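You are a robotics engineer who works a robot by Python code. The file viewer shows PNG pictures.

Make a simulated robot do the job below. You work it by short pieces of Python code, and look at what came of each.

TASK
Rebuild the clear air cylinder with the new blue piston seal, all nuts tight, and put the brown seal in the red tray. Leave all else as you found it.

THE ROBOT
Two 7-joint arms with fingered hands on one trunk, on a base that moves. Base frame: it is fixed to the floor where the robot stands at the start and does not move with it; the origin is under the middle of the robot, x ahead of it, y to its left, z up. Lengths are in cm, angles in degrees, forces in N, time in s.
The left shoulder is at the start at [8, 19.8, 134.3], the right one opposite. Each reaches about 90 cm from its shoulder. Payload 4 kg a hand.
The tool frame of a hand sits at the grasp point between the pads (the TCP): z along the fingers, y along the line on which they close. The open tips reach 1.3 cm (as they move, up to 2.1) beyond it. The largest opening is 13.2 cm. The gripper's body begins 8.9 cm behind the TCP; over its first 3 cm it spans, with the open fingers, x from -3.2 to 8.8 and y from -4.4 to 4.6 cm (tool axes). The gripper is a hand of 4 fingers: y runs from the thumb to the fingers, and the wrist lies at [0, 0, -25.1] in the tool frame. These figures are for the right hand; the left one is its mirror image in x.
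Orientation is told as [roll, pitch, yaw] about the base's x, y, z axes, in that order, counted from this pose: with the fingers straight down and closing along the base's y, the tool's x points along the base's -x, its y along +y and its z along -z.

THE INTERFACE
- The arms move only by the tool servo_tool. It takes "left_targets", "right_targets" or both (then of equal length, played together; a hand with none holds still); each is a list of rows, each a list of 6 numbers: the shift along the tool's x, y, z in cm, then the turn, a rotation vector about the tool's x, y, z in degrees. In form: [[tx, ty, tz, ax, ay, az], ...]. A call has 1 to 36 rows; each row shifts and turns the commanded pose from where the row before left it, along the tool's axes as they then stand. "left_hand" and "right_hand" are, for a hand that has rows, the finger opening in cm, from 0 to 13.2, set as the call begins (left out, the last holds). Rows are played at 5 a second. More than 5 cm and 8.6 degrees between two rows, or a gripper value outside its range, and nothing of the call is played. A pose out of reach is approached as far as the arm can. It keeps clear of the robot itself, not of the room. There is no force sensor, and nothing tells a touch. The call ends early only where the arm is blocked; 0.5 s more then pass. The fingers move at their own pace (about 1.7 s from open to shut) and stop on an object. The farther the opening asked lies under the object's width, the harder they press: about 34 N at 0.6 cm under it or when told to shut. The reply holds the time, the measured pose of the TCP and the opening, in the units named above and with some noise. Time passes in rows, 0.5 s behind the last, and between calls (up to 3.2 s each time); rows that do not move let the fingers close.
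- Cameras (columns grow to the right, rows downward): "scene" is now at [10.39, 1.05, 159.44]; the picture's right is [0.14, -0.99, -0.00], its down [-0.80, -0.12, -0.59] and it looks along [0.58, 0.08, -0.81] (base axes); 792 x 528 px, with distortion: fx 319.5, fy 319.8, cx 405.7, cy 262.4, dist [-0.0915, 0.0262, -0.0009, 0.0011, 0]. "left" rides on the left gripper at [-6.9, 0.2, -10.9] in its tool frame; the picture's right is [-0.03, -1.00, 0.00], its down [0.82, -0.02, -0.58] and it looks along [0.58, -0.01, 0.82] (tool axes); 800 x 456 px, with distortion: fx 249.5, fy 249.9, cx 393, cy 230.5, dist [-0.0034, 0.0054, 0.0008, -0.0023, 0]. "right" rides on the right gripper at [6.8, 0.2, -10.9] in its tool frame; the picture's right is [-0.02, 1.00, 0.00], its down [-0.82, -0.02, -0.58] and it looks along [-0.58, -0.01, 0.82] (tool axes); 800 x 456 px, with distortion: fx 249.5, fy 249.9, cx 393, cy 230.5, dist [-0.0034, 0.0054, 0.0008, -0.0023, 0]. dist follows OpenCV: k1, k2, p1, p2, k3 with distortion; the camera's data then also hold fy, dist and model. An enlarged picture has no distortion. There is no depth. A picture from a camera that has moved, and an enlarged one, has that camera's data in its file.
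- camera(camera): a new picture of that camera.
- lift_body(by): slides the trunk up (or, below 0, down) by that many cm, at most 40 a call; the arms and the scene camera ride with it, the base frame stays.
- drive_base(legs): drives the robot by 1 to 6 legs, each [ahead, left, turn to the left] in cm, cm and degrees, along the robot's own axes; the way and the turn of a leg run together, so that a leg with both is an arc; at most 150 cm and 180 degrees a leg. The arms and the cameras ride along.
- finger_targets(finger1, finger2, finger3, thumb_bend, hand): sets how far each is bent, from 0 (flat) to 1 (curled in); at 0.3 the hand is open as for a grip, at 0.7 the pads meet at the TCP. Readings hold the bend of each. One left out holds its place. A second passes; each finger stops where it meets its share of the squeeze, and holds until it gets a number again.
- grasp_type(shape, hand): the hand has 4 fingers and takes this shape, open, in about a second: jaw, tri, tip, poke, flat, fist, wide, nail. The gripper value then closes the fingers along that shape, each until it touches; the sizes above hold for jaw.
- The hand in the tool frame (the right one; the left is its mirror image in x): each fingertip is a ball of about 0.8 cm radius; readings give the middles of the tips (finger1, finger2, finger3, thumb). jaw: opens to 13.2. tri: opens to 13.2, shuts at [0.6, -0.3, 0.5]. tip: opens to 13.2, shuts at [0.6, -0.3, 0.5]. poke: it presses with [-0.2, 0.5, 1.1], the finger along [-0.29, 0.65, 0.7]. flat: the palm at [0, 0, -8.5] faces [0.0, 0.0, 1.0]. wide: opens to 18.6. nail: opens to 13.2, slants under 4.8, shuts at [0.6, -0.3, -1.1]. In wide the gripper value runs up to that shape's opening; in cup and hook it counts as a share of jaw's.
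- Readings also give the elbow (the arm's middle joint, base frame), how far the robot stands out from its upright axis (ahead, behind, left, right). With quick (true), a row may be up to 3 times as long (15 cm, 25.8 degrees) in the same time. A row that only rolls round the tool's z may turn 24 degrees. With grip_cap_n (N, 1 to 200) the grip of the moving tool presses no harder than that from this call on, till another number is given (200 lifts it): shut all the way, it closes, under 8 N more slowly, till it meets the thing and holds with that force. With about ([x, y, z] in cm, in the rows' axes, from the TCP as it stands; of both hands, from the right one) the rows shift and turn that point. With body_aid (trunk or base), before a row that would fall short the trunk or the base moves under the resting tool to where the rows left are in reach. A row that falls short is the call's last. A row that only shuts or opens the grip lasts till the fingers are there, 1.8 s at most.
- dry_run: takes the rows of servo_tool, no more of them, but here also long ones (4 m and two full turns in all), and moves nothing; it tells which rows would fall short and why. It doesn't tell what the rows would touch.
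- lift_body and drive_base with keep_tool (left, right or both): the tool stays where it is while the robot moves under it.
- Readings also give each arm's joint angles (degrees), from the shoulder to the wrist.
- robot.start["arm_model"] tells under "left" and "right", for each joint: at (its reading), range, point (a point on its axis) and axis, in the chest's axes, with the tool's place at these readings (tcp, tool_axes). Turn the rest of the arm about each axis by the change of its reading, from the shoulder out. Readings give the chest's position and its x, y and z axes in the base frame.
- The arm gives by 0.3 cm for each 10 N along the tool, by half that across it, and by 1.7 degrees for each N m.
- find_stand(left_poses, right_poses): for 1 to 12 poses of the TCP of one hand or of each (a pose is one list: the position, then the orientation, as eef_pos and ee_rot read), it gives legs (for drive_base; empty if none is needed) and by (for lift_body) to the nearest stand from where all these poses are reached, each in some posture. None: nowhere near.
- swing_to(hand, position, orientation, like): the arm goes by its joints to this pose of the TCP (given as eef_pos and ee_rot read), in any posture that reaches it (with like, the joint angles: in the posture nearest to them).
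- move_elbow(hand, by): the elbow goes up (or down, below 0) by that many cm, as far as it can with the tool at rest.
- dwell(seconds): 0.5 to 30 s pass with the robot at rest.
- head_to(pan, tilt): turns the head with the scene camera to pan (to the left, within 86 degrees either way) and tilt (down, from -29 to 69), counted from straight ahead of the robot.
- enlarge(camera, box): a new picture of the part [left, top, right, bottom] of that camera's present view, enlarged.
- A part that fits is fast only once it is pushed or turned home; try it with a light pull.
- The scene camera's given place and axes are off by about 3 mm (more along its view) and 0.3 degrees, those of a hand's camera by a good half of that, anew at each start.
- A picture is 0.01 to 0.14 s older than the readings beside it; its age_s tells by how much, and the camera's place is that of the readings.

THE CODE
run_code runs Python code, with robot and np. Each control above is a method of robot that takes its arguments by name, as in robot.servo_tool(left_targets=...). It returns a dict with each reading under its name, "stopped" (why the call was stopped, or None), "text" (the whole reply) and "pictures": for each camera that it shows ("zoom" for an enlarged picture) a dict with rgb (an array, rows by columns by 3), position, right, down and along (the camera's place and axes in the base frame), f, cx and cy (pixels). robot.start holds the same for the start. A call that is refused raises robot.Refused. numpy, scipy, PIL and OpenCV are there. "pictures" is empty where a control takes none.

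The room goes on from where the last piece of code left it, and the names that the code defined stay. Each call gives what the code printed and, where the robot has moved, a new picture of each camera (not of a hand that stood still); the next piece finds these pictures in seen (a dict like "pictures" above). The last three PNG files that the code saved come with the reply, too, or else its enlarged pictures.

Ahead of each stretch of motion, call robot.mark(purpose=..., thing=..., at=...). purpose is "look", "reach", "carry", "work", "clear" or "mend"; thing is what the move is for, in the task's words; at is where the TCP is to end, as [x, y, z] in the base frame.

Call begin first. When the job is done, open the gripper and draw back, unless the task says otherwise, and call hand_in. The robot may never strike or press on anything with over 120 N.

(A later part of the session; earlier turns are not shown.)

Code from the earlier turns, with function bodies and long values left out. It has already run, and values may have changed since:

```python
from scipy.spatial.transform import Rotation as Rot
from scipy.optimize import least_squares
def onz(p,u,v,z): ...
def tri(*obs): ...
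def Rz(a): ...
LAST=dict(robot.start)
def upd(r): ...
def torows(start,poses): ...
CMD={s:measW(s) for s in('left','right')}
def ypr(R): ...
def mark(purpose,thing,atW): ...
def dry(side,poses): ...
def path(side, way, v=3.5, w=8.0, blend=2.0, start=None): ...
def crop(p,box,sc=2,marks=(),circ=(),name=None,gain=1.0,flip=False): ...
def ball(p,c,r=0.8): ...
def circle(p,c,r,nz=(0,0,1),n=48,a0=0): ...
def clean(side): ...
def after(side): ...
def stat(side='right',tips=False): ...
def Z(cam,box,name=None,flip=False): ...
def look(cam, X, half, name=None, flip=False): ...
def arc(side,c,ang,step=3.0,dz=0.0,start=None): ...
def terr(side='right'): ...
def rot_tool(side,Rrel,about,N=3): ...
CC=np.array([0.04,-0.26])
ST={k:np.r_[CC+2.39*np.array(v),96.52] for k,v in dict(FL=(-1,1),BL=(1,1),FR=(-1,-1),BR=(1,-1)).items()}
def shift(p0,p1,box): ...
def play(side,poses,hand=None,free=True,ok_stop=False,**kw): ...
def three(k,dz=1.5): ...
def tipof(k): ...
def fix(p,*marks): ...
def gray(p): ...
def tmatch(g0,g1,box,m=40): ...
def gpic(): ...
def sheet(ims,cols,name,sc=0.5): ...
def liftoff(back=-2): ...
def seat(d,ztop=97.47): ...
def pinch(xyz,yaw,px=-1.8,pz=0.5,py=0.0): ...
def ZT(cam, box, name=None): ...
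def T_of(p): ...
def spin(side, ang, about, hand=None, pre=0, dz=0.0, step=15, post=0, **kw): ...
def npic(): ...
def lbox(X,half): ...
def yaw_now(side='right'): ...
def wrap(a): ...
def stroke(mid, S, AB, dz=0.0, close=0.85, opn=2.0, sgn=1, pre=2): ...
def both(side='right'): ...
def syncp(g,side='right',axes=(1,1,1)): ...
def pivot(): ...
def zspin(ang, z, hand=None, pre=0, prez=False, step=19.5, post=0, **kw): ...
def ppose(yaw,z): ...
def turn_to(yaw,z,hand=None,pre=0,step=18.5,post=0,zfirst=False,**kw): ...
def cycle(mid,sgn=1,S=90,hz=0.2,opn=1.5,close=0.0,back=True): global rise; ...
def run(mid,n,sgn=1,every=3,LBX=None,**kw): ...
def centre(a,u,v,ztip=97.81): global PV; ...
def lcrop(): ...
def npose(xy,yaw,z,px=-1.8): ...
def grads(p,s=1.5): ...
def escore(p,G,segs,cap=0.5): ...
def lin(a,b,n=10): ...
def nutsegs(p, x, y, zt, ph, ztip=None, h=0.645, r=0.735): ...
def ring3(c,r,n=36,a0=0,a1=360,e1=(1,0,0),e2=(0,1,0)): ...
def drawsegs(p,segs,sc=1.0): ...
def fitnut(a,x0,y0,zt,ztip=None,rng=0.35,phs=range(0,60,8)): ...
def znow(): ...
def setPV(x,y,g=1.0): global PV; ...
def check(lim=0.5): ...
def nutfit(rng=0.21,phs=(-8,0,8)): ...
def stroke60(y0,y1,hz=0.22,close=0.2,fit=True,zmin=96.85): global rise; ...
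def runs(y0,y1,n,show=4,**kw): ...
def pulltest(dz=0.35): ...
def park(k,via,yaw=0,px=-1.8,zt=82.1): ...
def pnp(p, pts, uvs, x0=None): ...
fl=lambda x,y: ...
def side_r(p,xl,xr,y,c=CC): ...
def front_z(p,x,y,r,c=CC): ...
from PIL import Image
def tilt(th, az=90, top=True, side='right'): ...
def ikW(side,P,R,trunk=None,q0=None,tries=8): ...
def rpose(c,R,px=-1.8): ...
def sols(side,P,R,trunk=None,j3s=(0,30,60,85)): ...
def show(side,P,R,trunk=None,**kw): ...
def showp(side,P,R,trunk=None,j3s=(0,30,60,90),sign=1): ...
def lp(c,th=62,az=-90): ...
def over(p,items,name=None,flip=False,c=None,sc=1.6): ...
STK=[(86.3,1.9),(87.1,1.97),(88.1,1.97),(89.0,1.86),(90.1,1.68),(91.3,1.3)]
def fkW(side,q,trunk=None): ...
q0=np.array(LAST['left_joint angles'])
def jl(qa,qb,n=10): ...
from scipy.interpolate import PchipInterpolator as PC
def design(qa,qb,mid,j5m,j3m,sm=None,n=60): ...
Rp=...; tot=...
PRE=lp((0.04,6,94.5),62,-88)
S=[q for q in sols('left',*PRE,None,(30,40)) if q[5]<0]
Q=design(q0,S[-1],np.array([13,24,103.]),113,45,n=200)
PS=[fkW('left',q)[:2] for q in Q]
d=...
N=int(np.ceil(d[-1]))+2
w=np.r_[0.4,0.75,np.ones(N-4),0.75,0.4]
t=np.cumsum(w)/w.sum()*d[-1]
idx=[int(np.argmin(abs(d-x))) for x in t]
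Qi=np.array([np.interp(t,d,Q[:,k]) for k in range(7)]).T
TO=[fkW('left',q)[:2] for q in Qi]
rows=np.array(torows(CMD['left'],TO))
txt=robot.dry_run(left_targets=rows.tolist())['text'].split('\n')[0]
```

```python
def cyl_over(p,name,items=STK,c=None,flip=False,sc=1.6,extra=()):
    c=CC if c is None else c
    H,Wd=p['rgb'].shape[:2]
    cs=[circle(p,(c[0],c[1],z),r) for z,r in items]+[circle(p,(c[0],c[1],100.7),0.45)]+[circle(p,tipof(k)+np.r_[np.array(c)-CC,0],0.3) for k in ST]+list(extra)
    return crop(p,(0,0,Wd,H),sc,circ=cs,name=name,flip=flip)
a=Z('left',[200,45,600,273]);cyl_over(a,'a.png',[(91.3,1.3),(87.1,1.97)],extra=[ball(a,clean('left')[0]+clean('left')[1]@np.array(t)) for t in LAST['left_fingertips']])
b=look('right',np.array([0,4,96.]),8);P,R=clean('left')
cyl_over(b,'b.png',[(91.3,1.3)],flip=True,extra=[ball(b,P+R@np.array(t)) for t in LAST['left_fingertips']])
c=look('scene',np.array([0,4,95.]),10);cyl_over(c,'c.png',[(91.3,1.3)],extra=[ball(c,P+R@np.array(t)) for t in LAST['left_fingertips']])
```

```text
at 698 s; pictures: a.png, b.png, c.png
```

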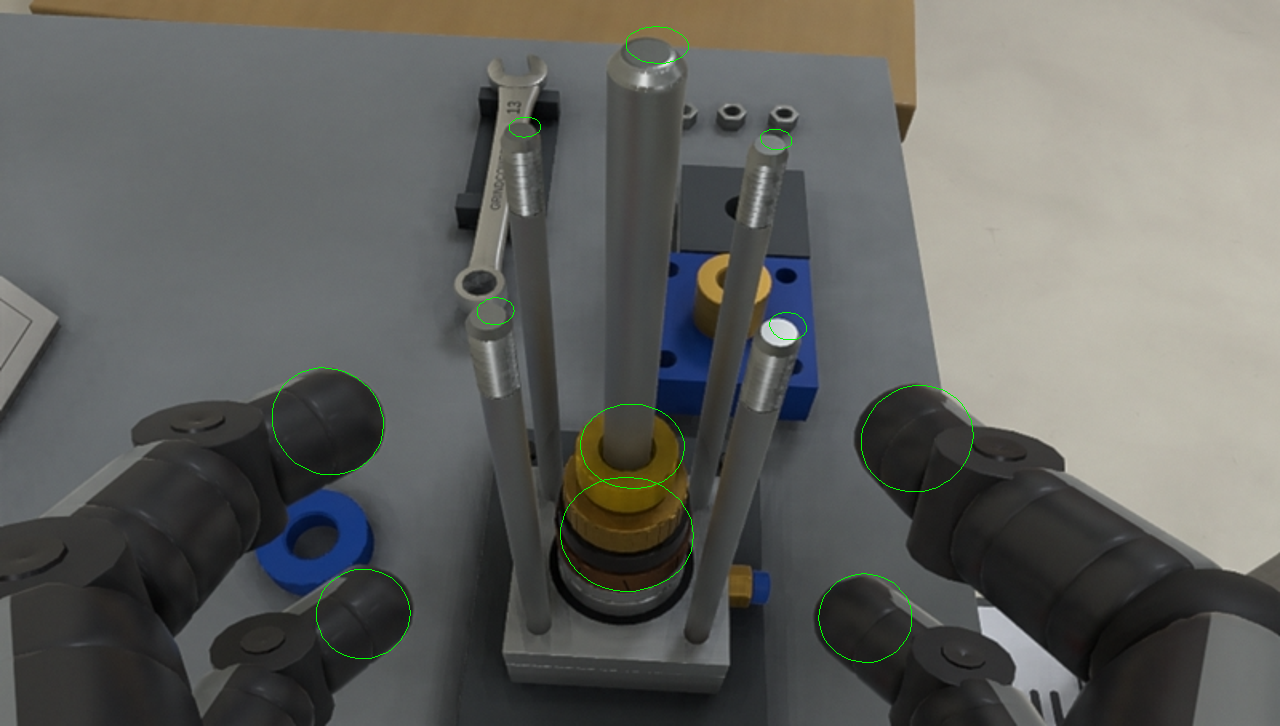

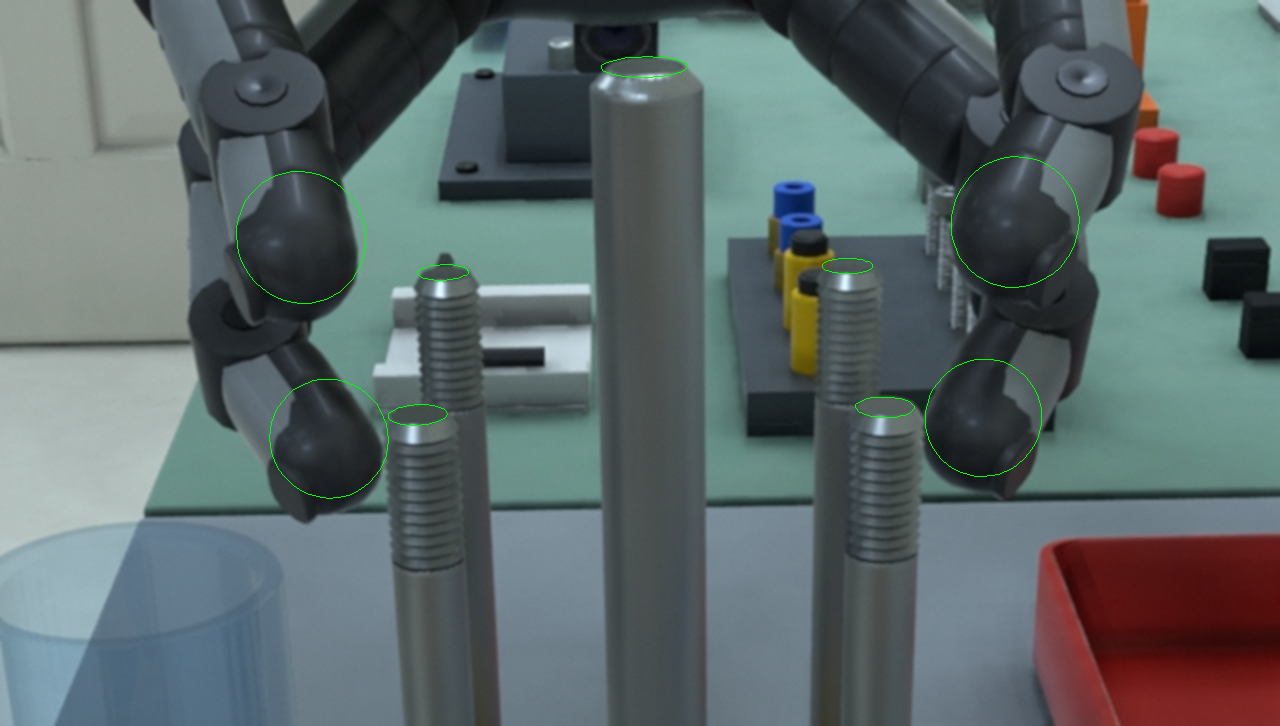

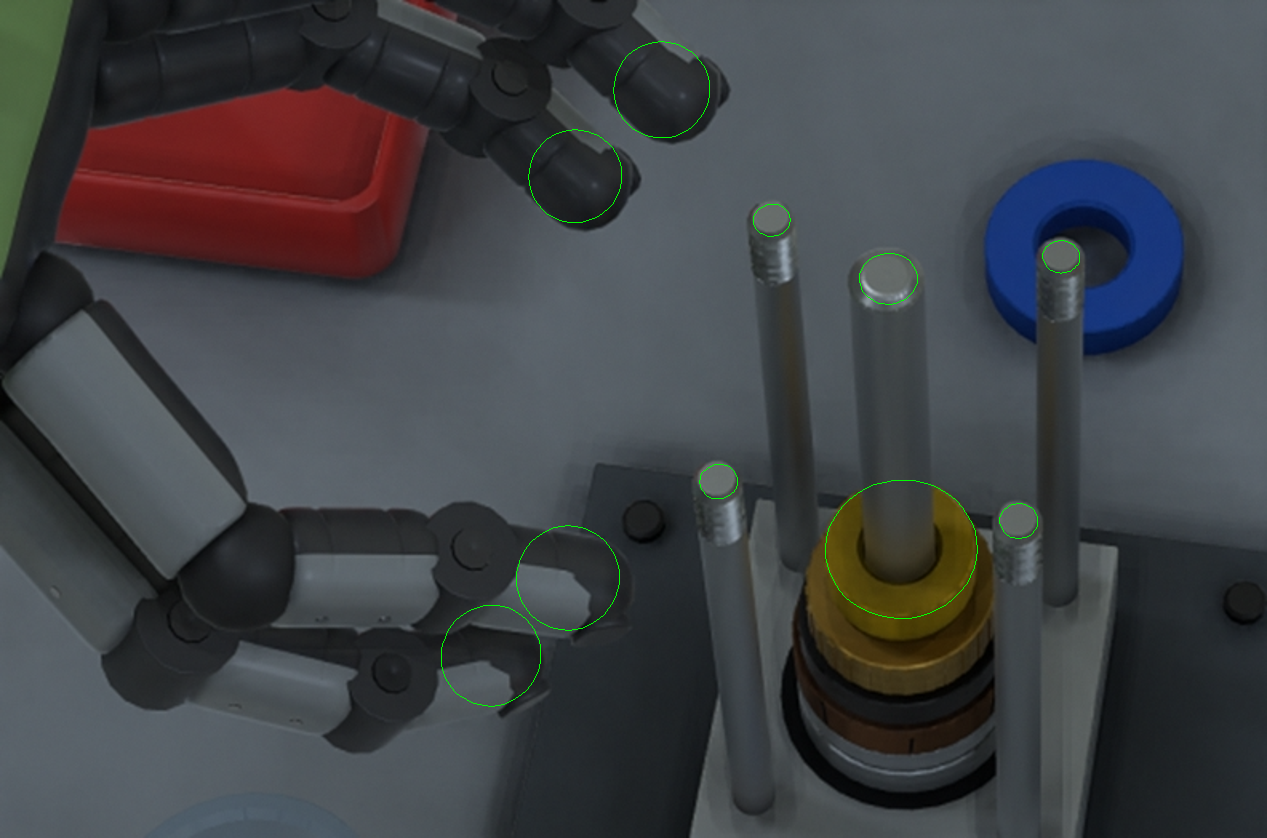

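```python
CL=np.array([0.14,-0.12]);TH=70
def lq(z,th=None,az=-90,c=None): return lp(np.r_[CL if c is None else c,z],th or TH,az)
RP={'yellow':np.array([3,9.9]),'nut':np.array([2,13.6]),'black':np.array([0.8,17.9])}
for k in RP:
    for az in(-75,-60): print(k,az,end='');showp('left',*lq(82.7,70,az,RP[k]),j3s=(30,50),sign=-1)
ps=path('left',[lq(91.6,c=CL+[0,1.2]),lq(91.05)],v=1.6,w=4,blend=1.5);dry('left',ps)
play('left',ps);stat('left',True)
def lviews(z,half=5.5,items=None,sc=1.25):
    P,R=clean('left');T=[P+R@np.array(t) for t in LAST['left_fingertips']];X=np.r_[CL,z];out=[]
    for cam,nm,fl_ in(('left','a.png',False),('right','b.png',True),('scene','c.png',False)):
        p=look(cam,X,half);out.append(p);H,Wd=p['rgb'].shape[:2]
        crop(p,(0,0,Wd,H),sc,circ=[circle(p,np.r_[CL,zz],r) for zz,r in (items or [])],name=nm,flip=fl_)
    return out
V=lviews(91.0,6.5,[(91.3,1.3)])
```

```text
yellow -75     
yellow -60     [  33   -7   30   43  102 -102    8]ok40
nut -75     
nut -60     [  39   -4   30   39  103 -108    8]ok36
black -75     
black -60     [  45    1   30   32  103 -114    7]ok29
every row is in reach
left t 699.2 pos [ 0.17 -0.42 92.82] rpy [ -0.17 -70.06 -89.94] err [ 0.02 -0.11 -0.07] [-0.04  0.04 -0.08] open 7.52 j [  17.  -10.   51.   35.  110. -126.   25.] trunk 139.45 stop None
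  tips [[-1.8, 4.47, 0.58], [1.86, 4.51, 0.57], [1.77, -4.5, 0.63], [-1.79, -4.51, 0.46]] [0.48, 0.48, 0.48, 0.48]
at 699 s; pictures: scene, left, a.png, b.png, c.png
```

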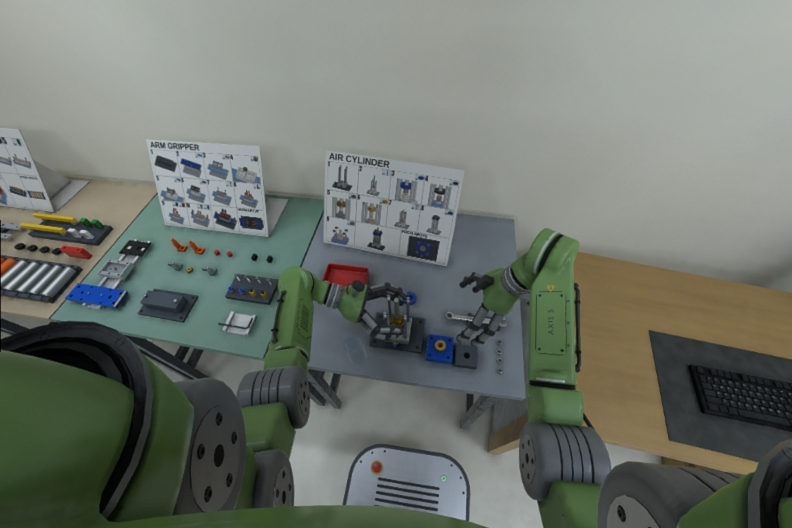

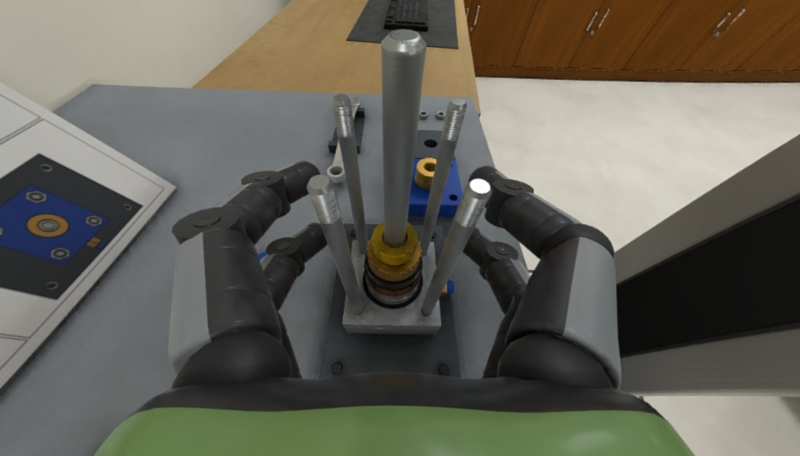

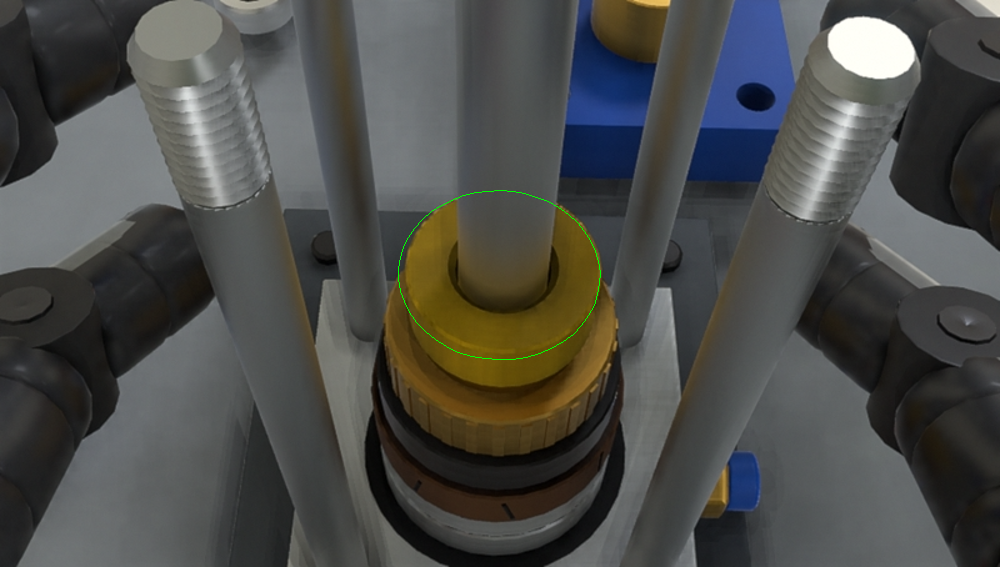

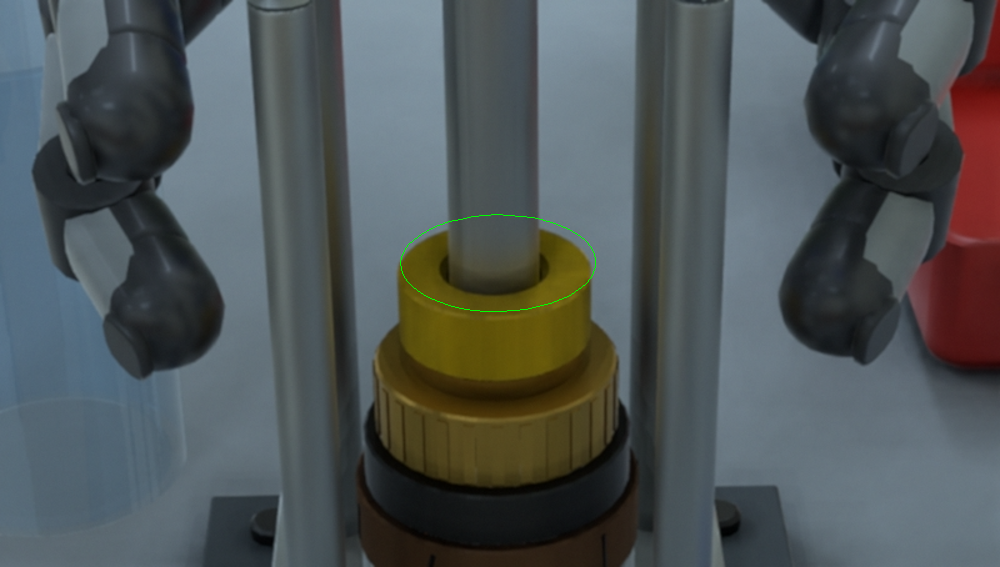

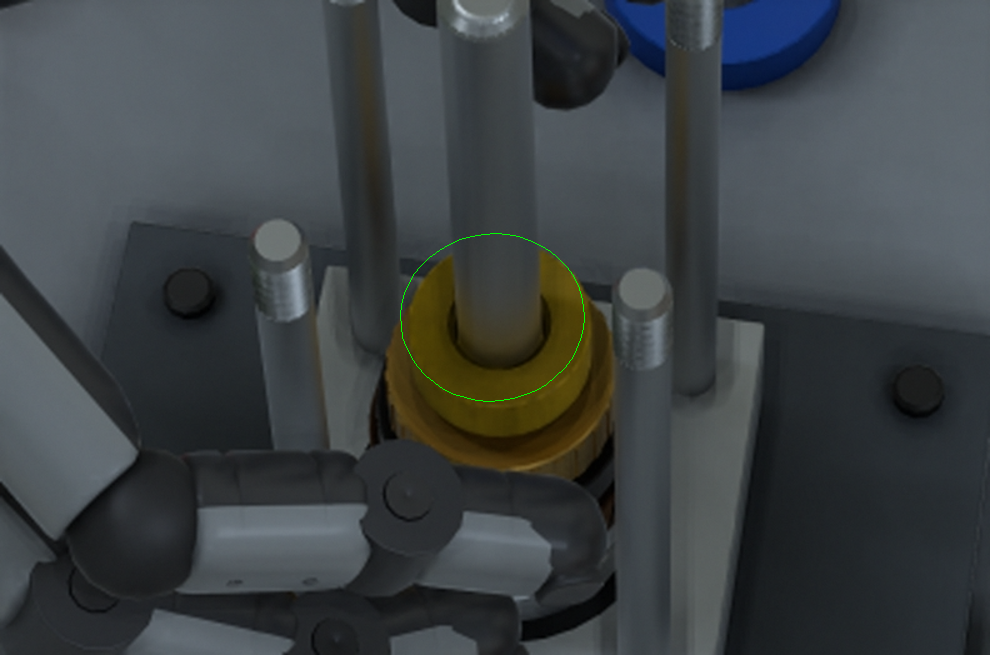

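```python
def pinch(b2,b3=None):
    r=upd(robot.finger_targets(hand='left',finger2=b2,finger3=b2 if b3 is None else b3));after('left');print('tips',LAST['left_fingertips'][1:3],LAST['left_bend'],LAST['left_opening'],r['stopped']);return r
play('left',[lq(91.2,c=CL+[0,0.03])],free=False,grip_cap_n=15)
pinch(0.65)
stat('left')
V=lviews(91.0,5,[])
```

```text
tips [[1.8, 2.06, 0.66], [1.83, -2.09, 0.66]] [0.48, 0.62, 0.62, 0.48] 7.52 None
left t 701.1 pos [ 0.22 -0.39 93.12] rpy [  0.05 -70.01 -89.9 ] err [ 0.08 -0.16  0.05] [-0.01 -0.02  0.14] open 7.52 j [  17.  -10.   51.   35.  110. -126.   25.] trunk 139.45 stop None
at 701 s; pictures: scene, a.png, b.png, c.png
```

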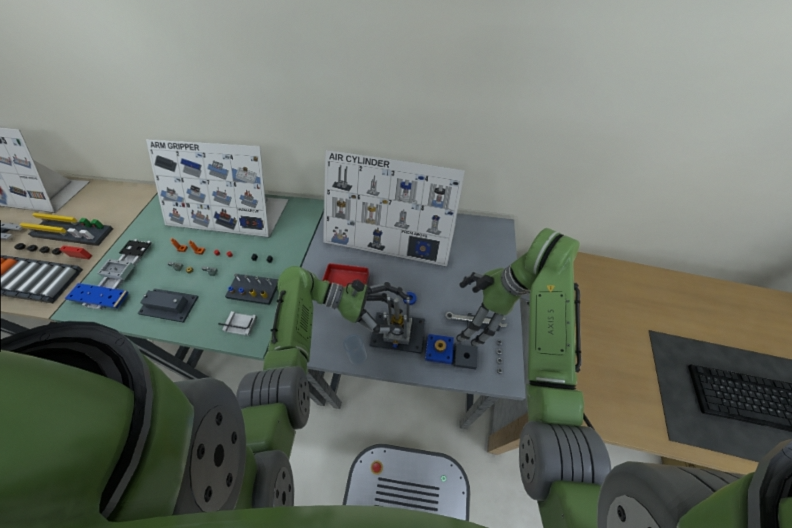

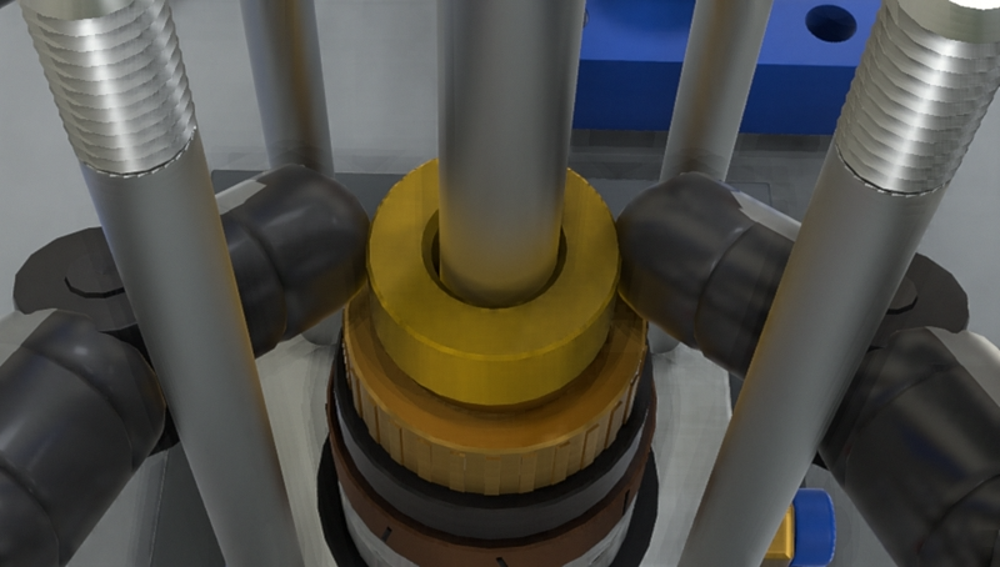

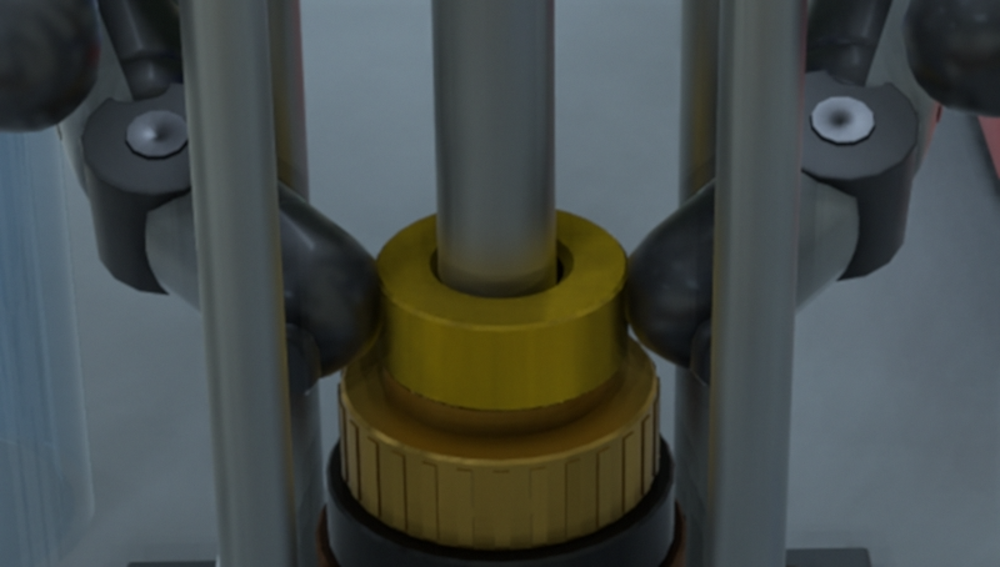

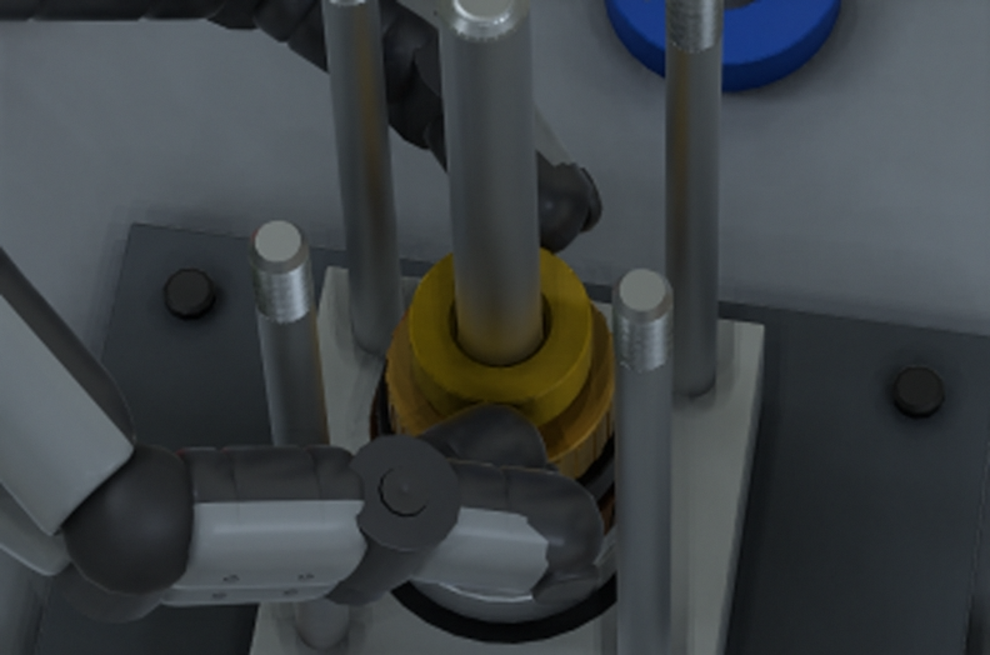

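```python
s=look('scene',np.array([8,10,83.]),22,'a.png');r_=look('right',np.array([4,12,84.]),19,'b.png',flip=True)
SC1,RC1=s,r_
print(SC1['rgb'].shape,RC1['rgb'].shape)
```

```text
(524, 792, 3) (454, 800, 3)
at 701 s; pictures: a.png, b.png
```

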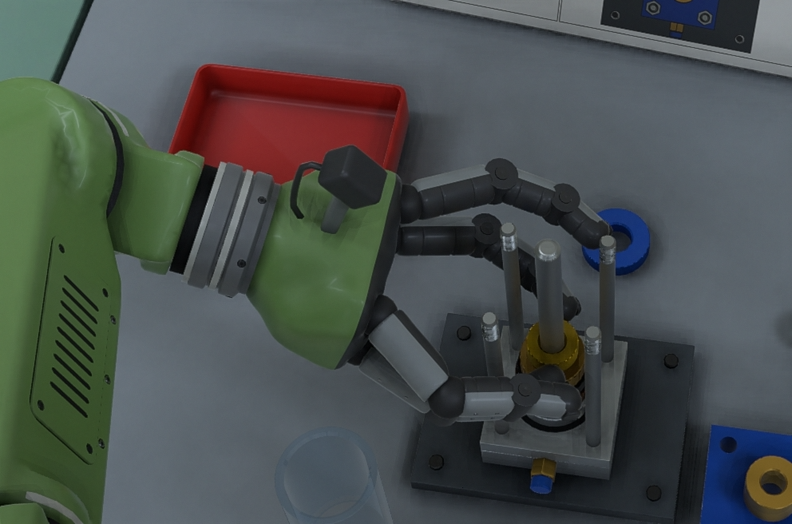

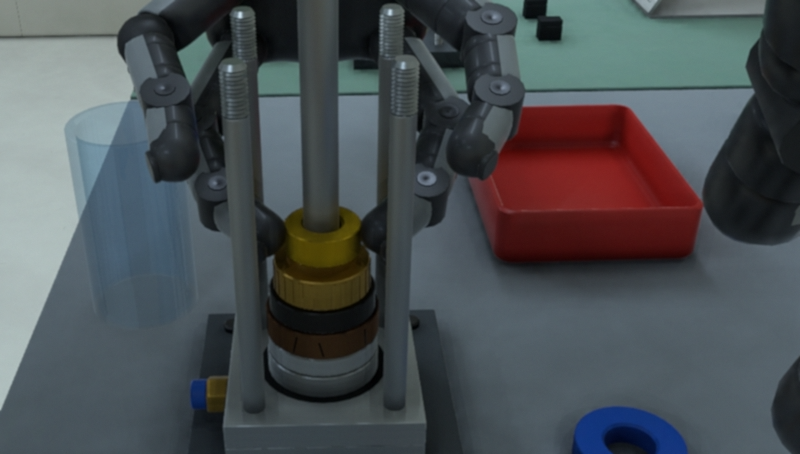

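```python
F=lambda u,v:(799-u,453-v)
print(tri((RC1,*F(703,207)),(SC1,407,87)),tri((RC1,*F(629,105)),(SC1,199,64)))
print(onz(RC1,*F(498,260),81.8),onz(RC1,*F(694,257),81.8),onz(RC1,*F(495,210),84.4))
print('tube',onz(SC1,327,470,90.8),onz(RC1,*F(143,303),81.8),'blue',onz(SC1,617,237,82.8))
RP={'yellow':np.array([3.4,10.0]),'nut':np.array([2.4,13.8]),'black':np.array([1.0,18.1])}
AZP=-62
c0=CL+[-0.06,0.03]
way=[lq(102.4,c=c0),lq(103.0,c=CL+[0.3,3.5],az=-85),lq(98,c=[2.5,8.5],az=-70),lq(90,c=RP['yellow'],az=AZP),lq(83.6,c=RP['yellow'],az=AZP)]
up=[lq(z,c=c0) for z in(91.5,92.2,93.4,95.1,97.1,99.1,101.0)]
ps=up+path('left',[lq(103.0,c=c0)]+way[1:],v=2.5,w=6,blend=1.2,start=up[-1])
print([np.round(P+R@np.array([1.8,0,.5]),1) for P,R in ps[6:12]])
dry('left',ps)
```

```text
(array([18.45, 11.71, 84.87]), [0.02, 0.02]) (array([18.68, 24.73, 84.54]), [0.1, 0.1])
[ 8.99 12.19 81.8 ] [18.72 12.12 81.8 ] [ 8.7  12.62 84.4 ]
tube [-7.88  9.37 90.8 ] [-8.11  9.03 81.8 ] blue [11.23 -2.06 82.8 ]
[array([  0.1,  -0.1, 101. ]), array([  0.1,  -0.1, 101.9]), array([  0.2,   1.1, 103. ]), array([  0.5,   3.3, 102.7]), array([  1.1,   5. , 101.4]), array([ 1.8,  6.6, 99.8])]
every row is in reach
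at 701 s; pictures: scene
```

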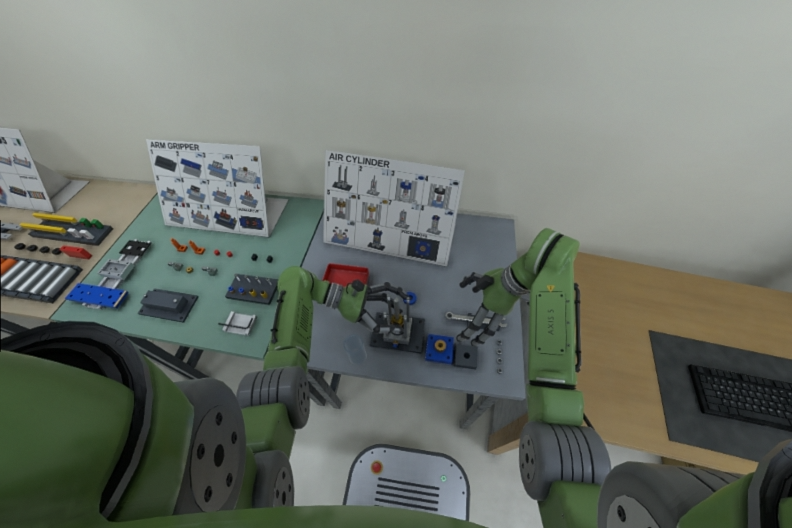

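```python
RP={'yellow':np.array([2.2,10.0]),'nut':np.array([1.6,13.9]),'black':np.array([0.8,18.2])}
AZP=-72
def offrod(c0,z0,th=None):
    zs=[z0+0.3,z0+1.0,z0+2.1];n=int(np.ceil((102.6-zs[-1])/1.9));zs+=list(np.linspace(zs[-1],102.6,n+1)[1:])
    return [lq(z,th,c=c0) for z in zs]+[lq(103.2,th,c=c0+[0,0.3])]
def topark(k,start,zend=83.6):
    c=RP[k]
    return path('left',[lq(102.8,c=[0.8,5],az=-84),lq(94,c=c,az=AZP),lq(zend,c=c,az=AZP)],v=2.5,w=6,blend=2.0,start=start)
ps=offrod(c0,91.2);ps+=topark('yellow',ps[-1])
txt=robot.dry_run(left_targets=torows(CMD['left'],ps))['text'].split('\n')[0];print(txt,len(ps))
if 'every row' in txt:
    mark('carry','yellow bumper',lq(82.7,c=RP['yellow'],az=AZP)[0])
    play('left',ps);stat('left',True)
    X=np.r_[RP['yellow'],83.];a=look('left',X,7,'a.png');b=look('right',X,9,'b.png',flip=True);c=look('scene',X,12,'c.png')
```

```text
every row is in reach 22
left t 706.1 pos [ 2.28  9.92 85.47] rpy [ -0.06 -70.23 -71.97] err [0.02 0.05 0.  ] [-0.17 -0.04 -0.02] open 7.52 j [  33.    2.   34.   27.  104. -114.    7.] trunk 139.45 stop None
  tips [[-1.8, 4.47, 0.58], [1.82, 1.75, 0.56], [1.79, -1.8, 0.59], [-1.79, -4.51, 0.46]] [0.48, 0.63, 0.64, 0.48]
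at 706 s; pictures: scene, left, a.png, b.png, c.png
```

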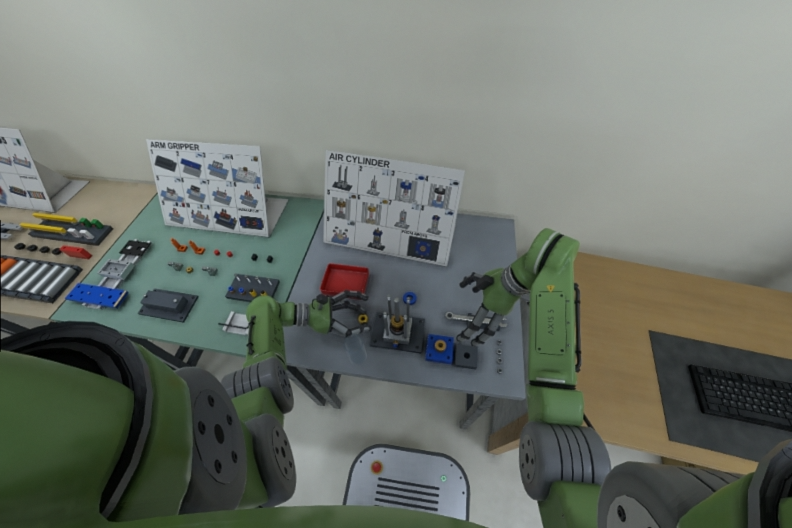

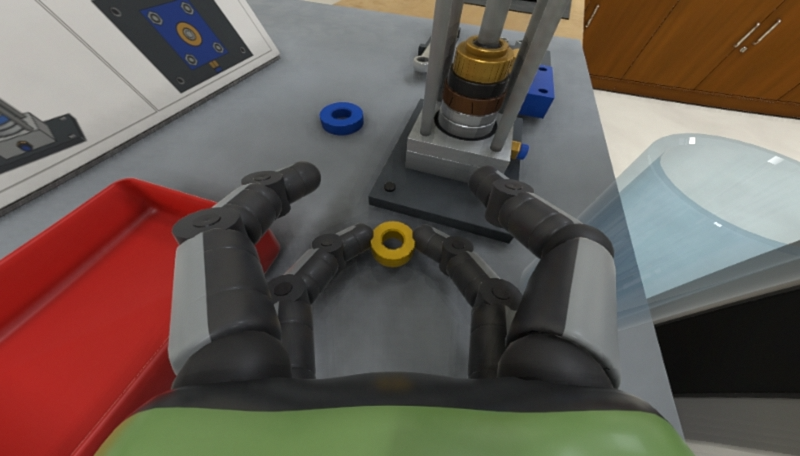

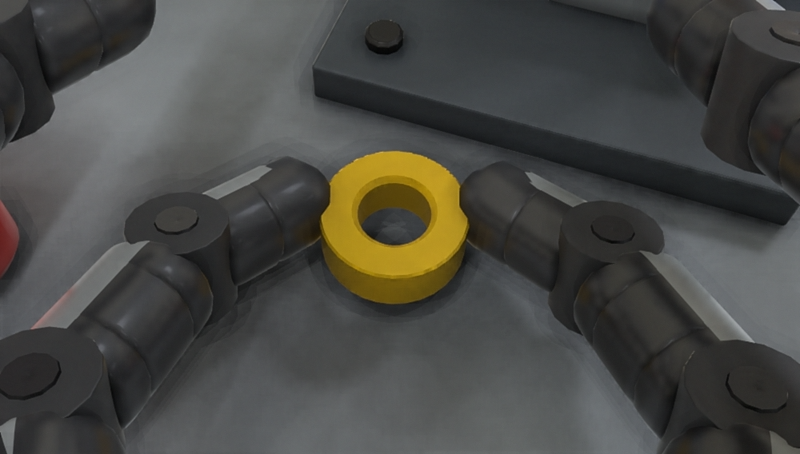

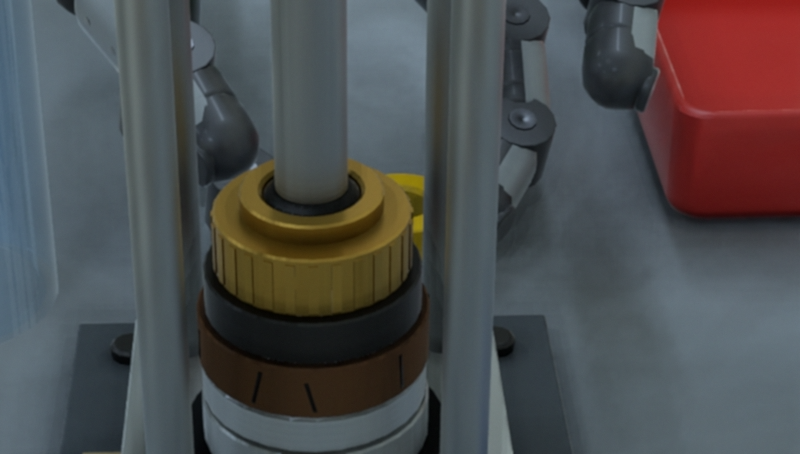

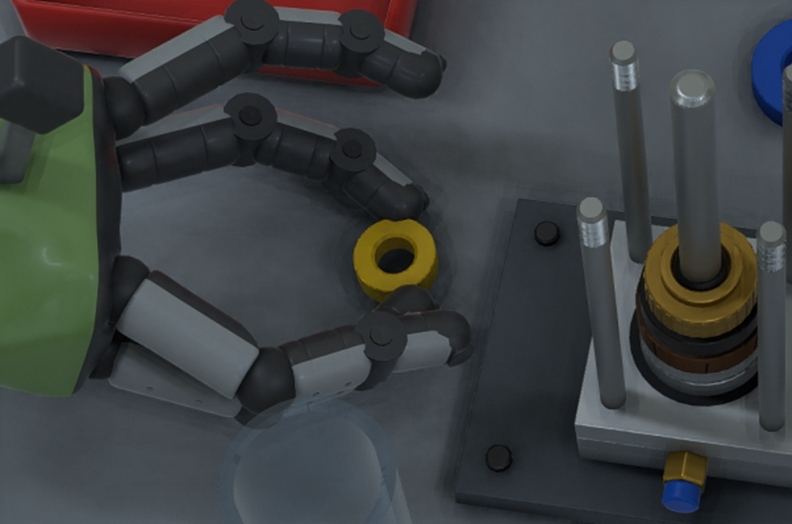

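```python
def lerr(): return (both('left')-CMD['left'][0]).round(2)
print(lerr())
play('left',[lq(z,c=RP['yellow'],az=AZP) for z in(83.1,82.8,82.62)],free=False);print(lerr());stat('left',True)
YS=ZT('left',[320,200,470,286],'a.png');X=np.r_[RP['yellow'],83.];c=look('scene',X,6,'c.png');b=look('right',X,6,'b.png',flip=True)
```

```text
[0.03 0.02 0.01]
[ 0.04 -0.01  0.24]
left t 707.0 pos [ 2.3   9.92 84.7 ] rpy [  0.22 -70.17 -72.27] err [0.06 0.06 0.22] [-0.14 -0.12 -0.06] open 7.52 j [  33.    4.   31.   26.  103. -113.    5.] trunk 139.49 stop None
  tips [[-1.8, 4.47, 0.58], [1.82, 1.75, 0.56], [1.79, -1.8, 0.59], [-1.79, -4.51, 0.46]] [0.48, 0.64, 0.63, 0.48]
at 707 s; pictures: scene, left, a.png, c.png, b.png
```

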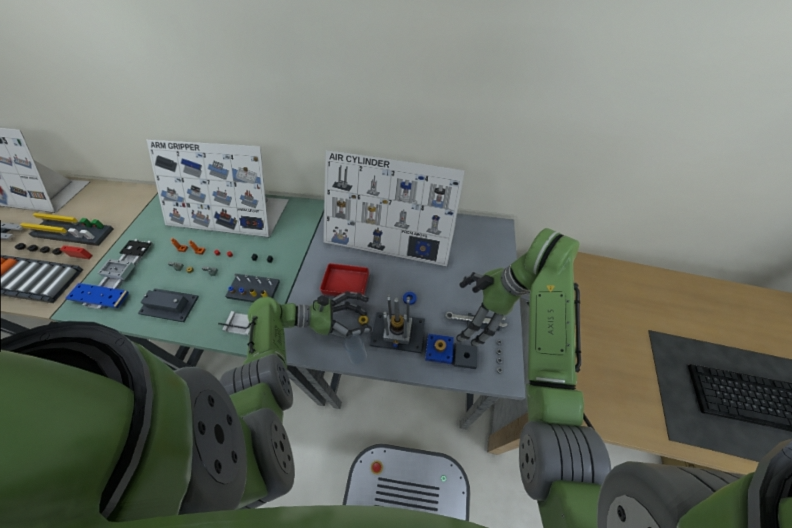

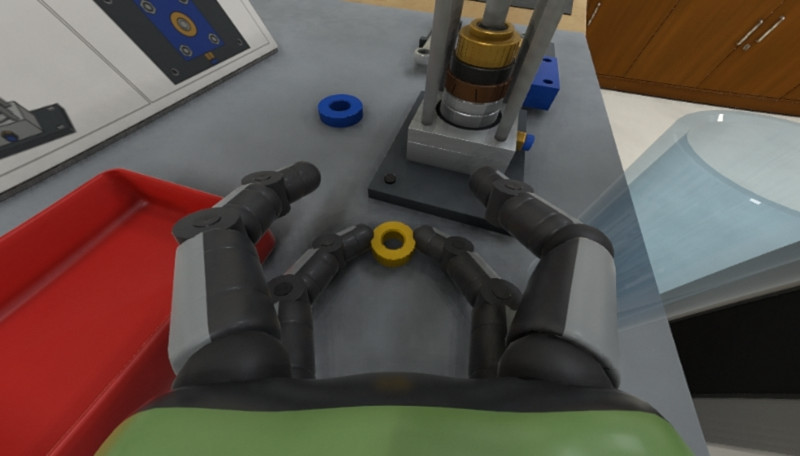

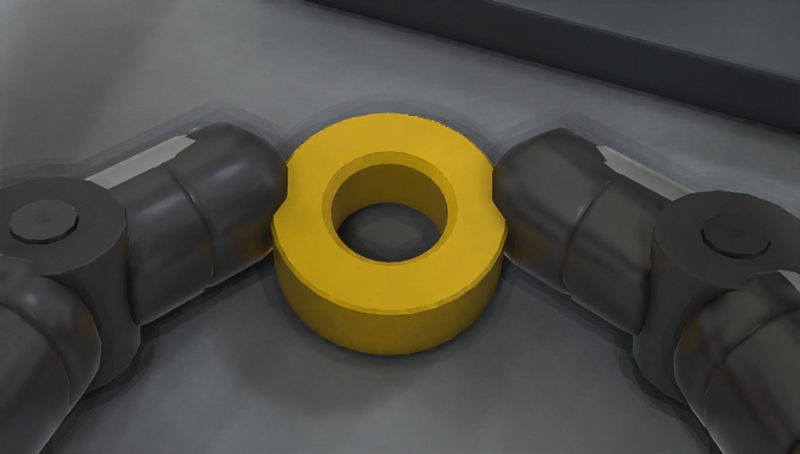

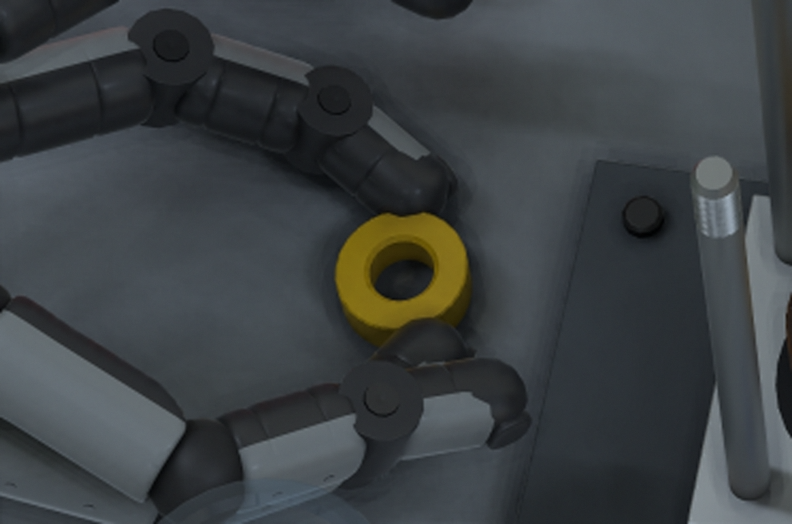

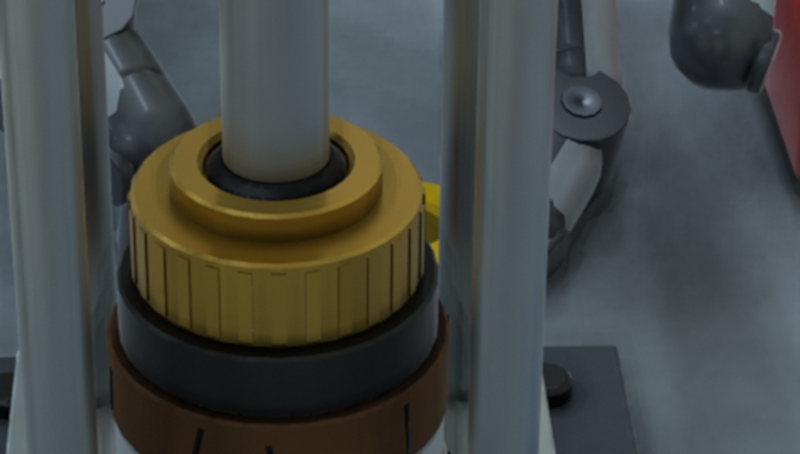

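```python
CL=np.array([0.08,0.06]);RZ={'yellow':82.85}
def leave(k,z0,hand):
    c=RP[k]
    play('left',[lq(z0,c=c,az=AZP,th=THK.get(k))]*3+[lq(z0+d,c=c,az=AZP,th=THK.get(k)) for d in(0.5,1.6,3.4)],hand=hand,free=False)
THK={'nut':75}
def tostack(z,th=None):
    return path('left',[lq(94.0,th,c=[0.6,6.5],az=-84),lq(max(z+1.5,91.5),th,c=CL+[0,1.5]),lq(z,th)],v=2.2,w=5,blend=1.6)
mark('clear','yellow bumper',lq(86.2,c=RP['yellow'],az=AZP)[0])
leave('yellow',82.85,4.6)
YP=Z('left',[300,190,490,298])
mark('reach','brass nut',lq(89.9,75)[0])
ps=tostack(89.9,75);dry('left',ps);play('left',ps,hand=7.4);stat('left',True);print(lerr())
V=lviews(89.6,6.5,[])
```

```text
every row is in reach
left t 711.4 pos [ 0.15 -0.   91.78] rpy [ -0.04 -75.11 -89.98] err [ 0.05 -0.06  0.01] [-0.08  0.01 -0.01] open 7.4 j [  19.   -4.   46.   28.  114. -127.   19.] trunk 139.51 stop None
  tips [[-1.75, 4.5, 0.56], [1.8, 4.55, 0.46], [1.86, -4.45, 0.47], [-1.74, -4.5, 0.48]] [0.48, 0.48, 0.48, 0.48]
[-0.01 -0.05  0.01]
at 711 s; pictures: scene, left, a.png, b.png, c.png
```

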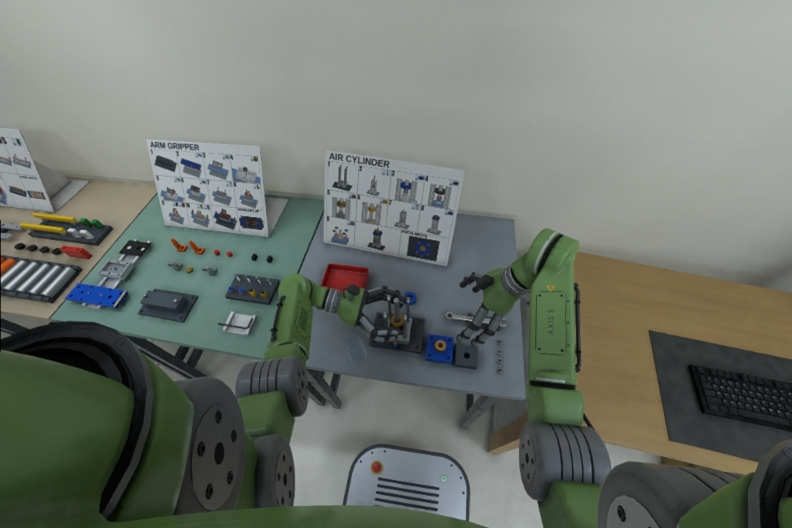

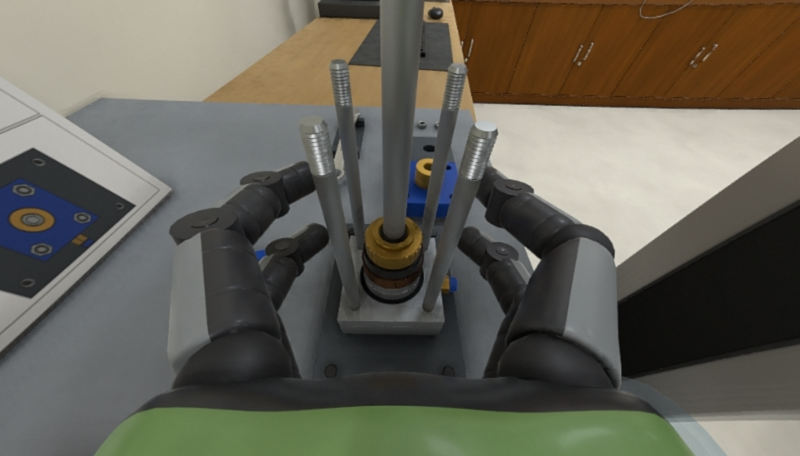

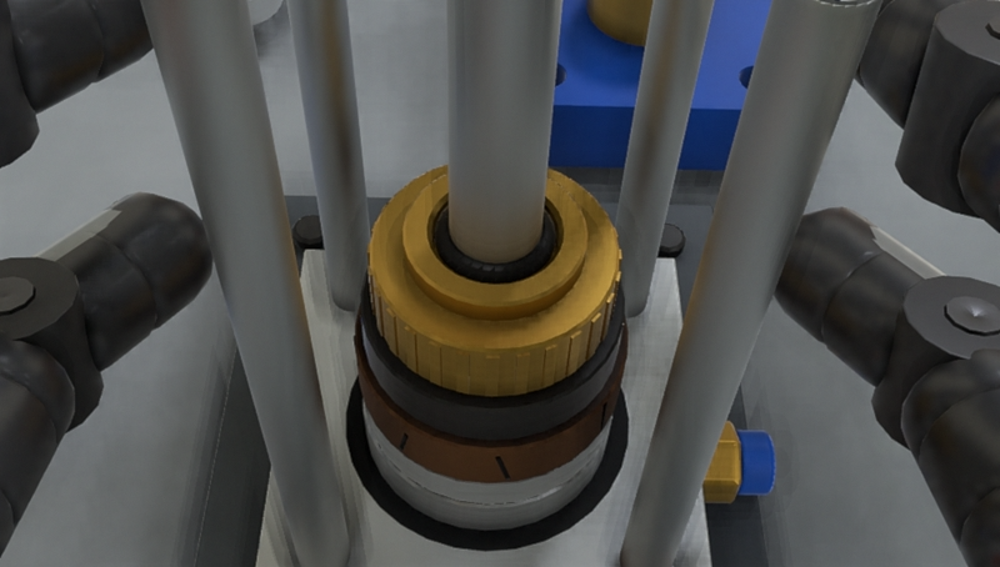

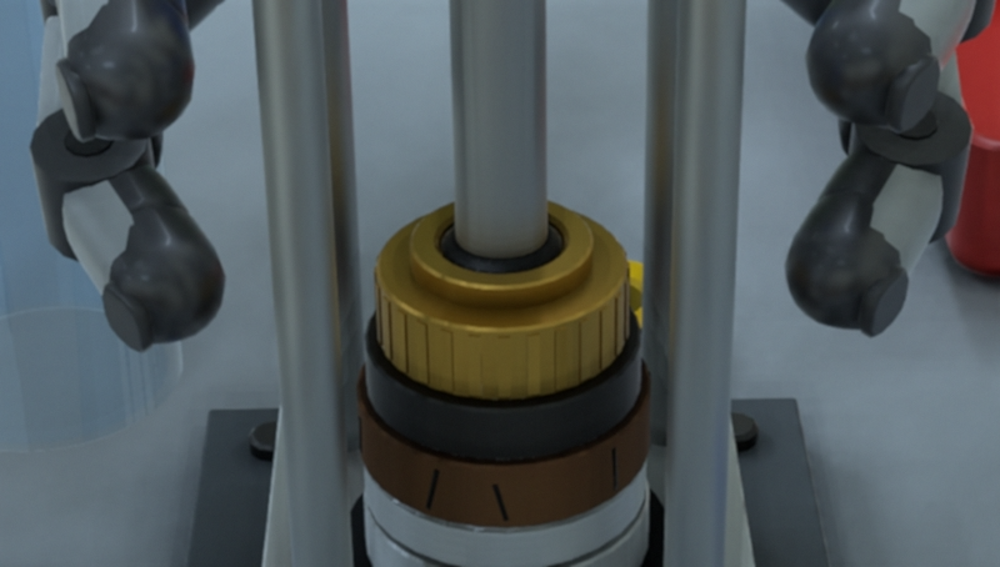

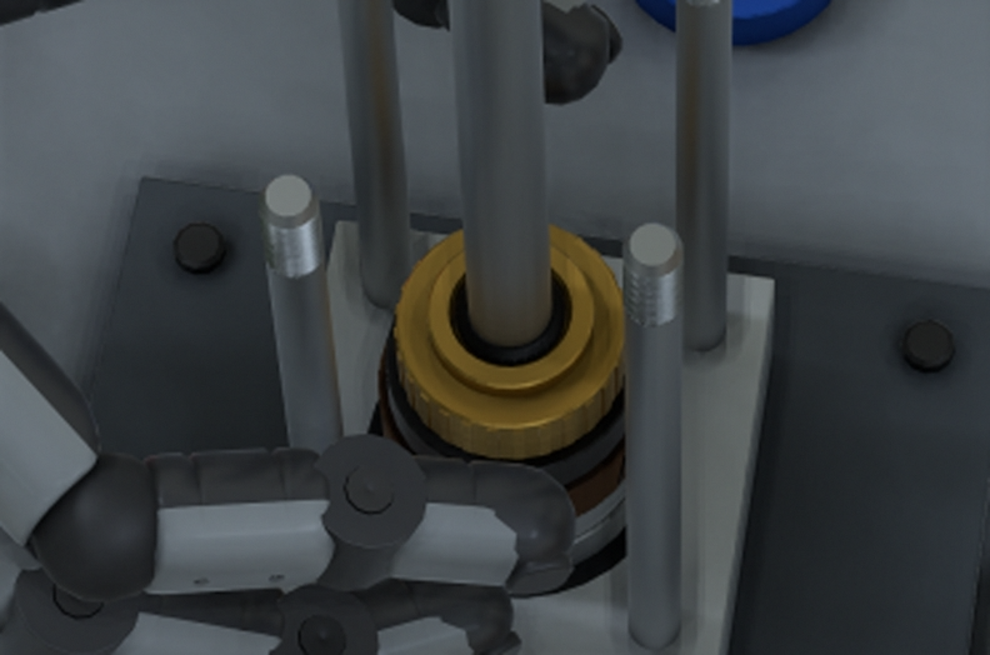

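```python
NZ=89.76
play('left',[lq(NZ,75,c=CL+[0,0.06])],free=False,grip_cap_n=200)
pinch(0.66);print(lerr())
NUTREF=ZT('left',[330,205,460,295]);NUTREFR=look('right',np.r_[CL,89.6],5,'b.png',flip=True)
Image.fromarray(NUTREF['rgb']).save('a.png')
RC=np.array([0.14,-0.15]);PV=RC.copy();PX=-1.8
RZT=100.2
way=[(np.array([0.5,-9,103.5]),tilt(8,90,False)@Rz(-35)),ppose(175,103.5),ppose(180,RZT)]
print([ypr(w[1]) for w in way])
ps=path('right',way,v=2.5,w=8,blend=1.5);dry('right',ps)
y=[180-20*k for k in range(10)]
print(robot.dry_run(right_targets=torows(CMD['right'],[way[0],way[1]]+[ppose(a,RZT) for a in y]))['text'][:600])
```

```text
tips [[1.76, 2.25, 0.68], [1.79, -2.14, 0.71]] [0.48, 0.61, 0.61, 0.48] 7.48 None
[0.05 0.19 0.1 ]
[array([ -4.61,  -6.55, 125.26]), array([  0.,   0., 175.]), array([  0.,   0., 180.])]
every row is in reach
every row is in reach
right fingertips at the last pose, as now bent (base frame): [[61.8, 14.9, 99.7], [64.9, 13.1, 99.7], [57.8, 1.4, 99.7], [54.7, 3.3, 99.6]]
at 713 s; pictures: scene, b.png, a.png
```

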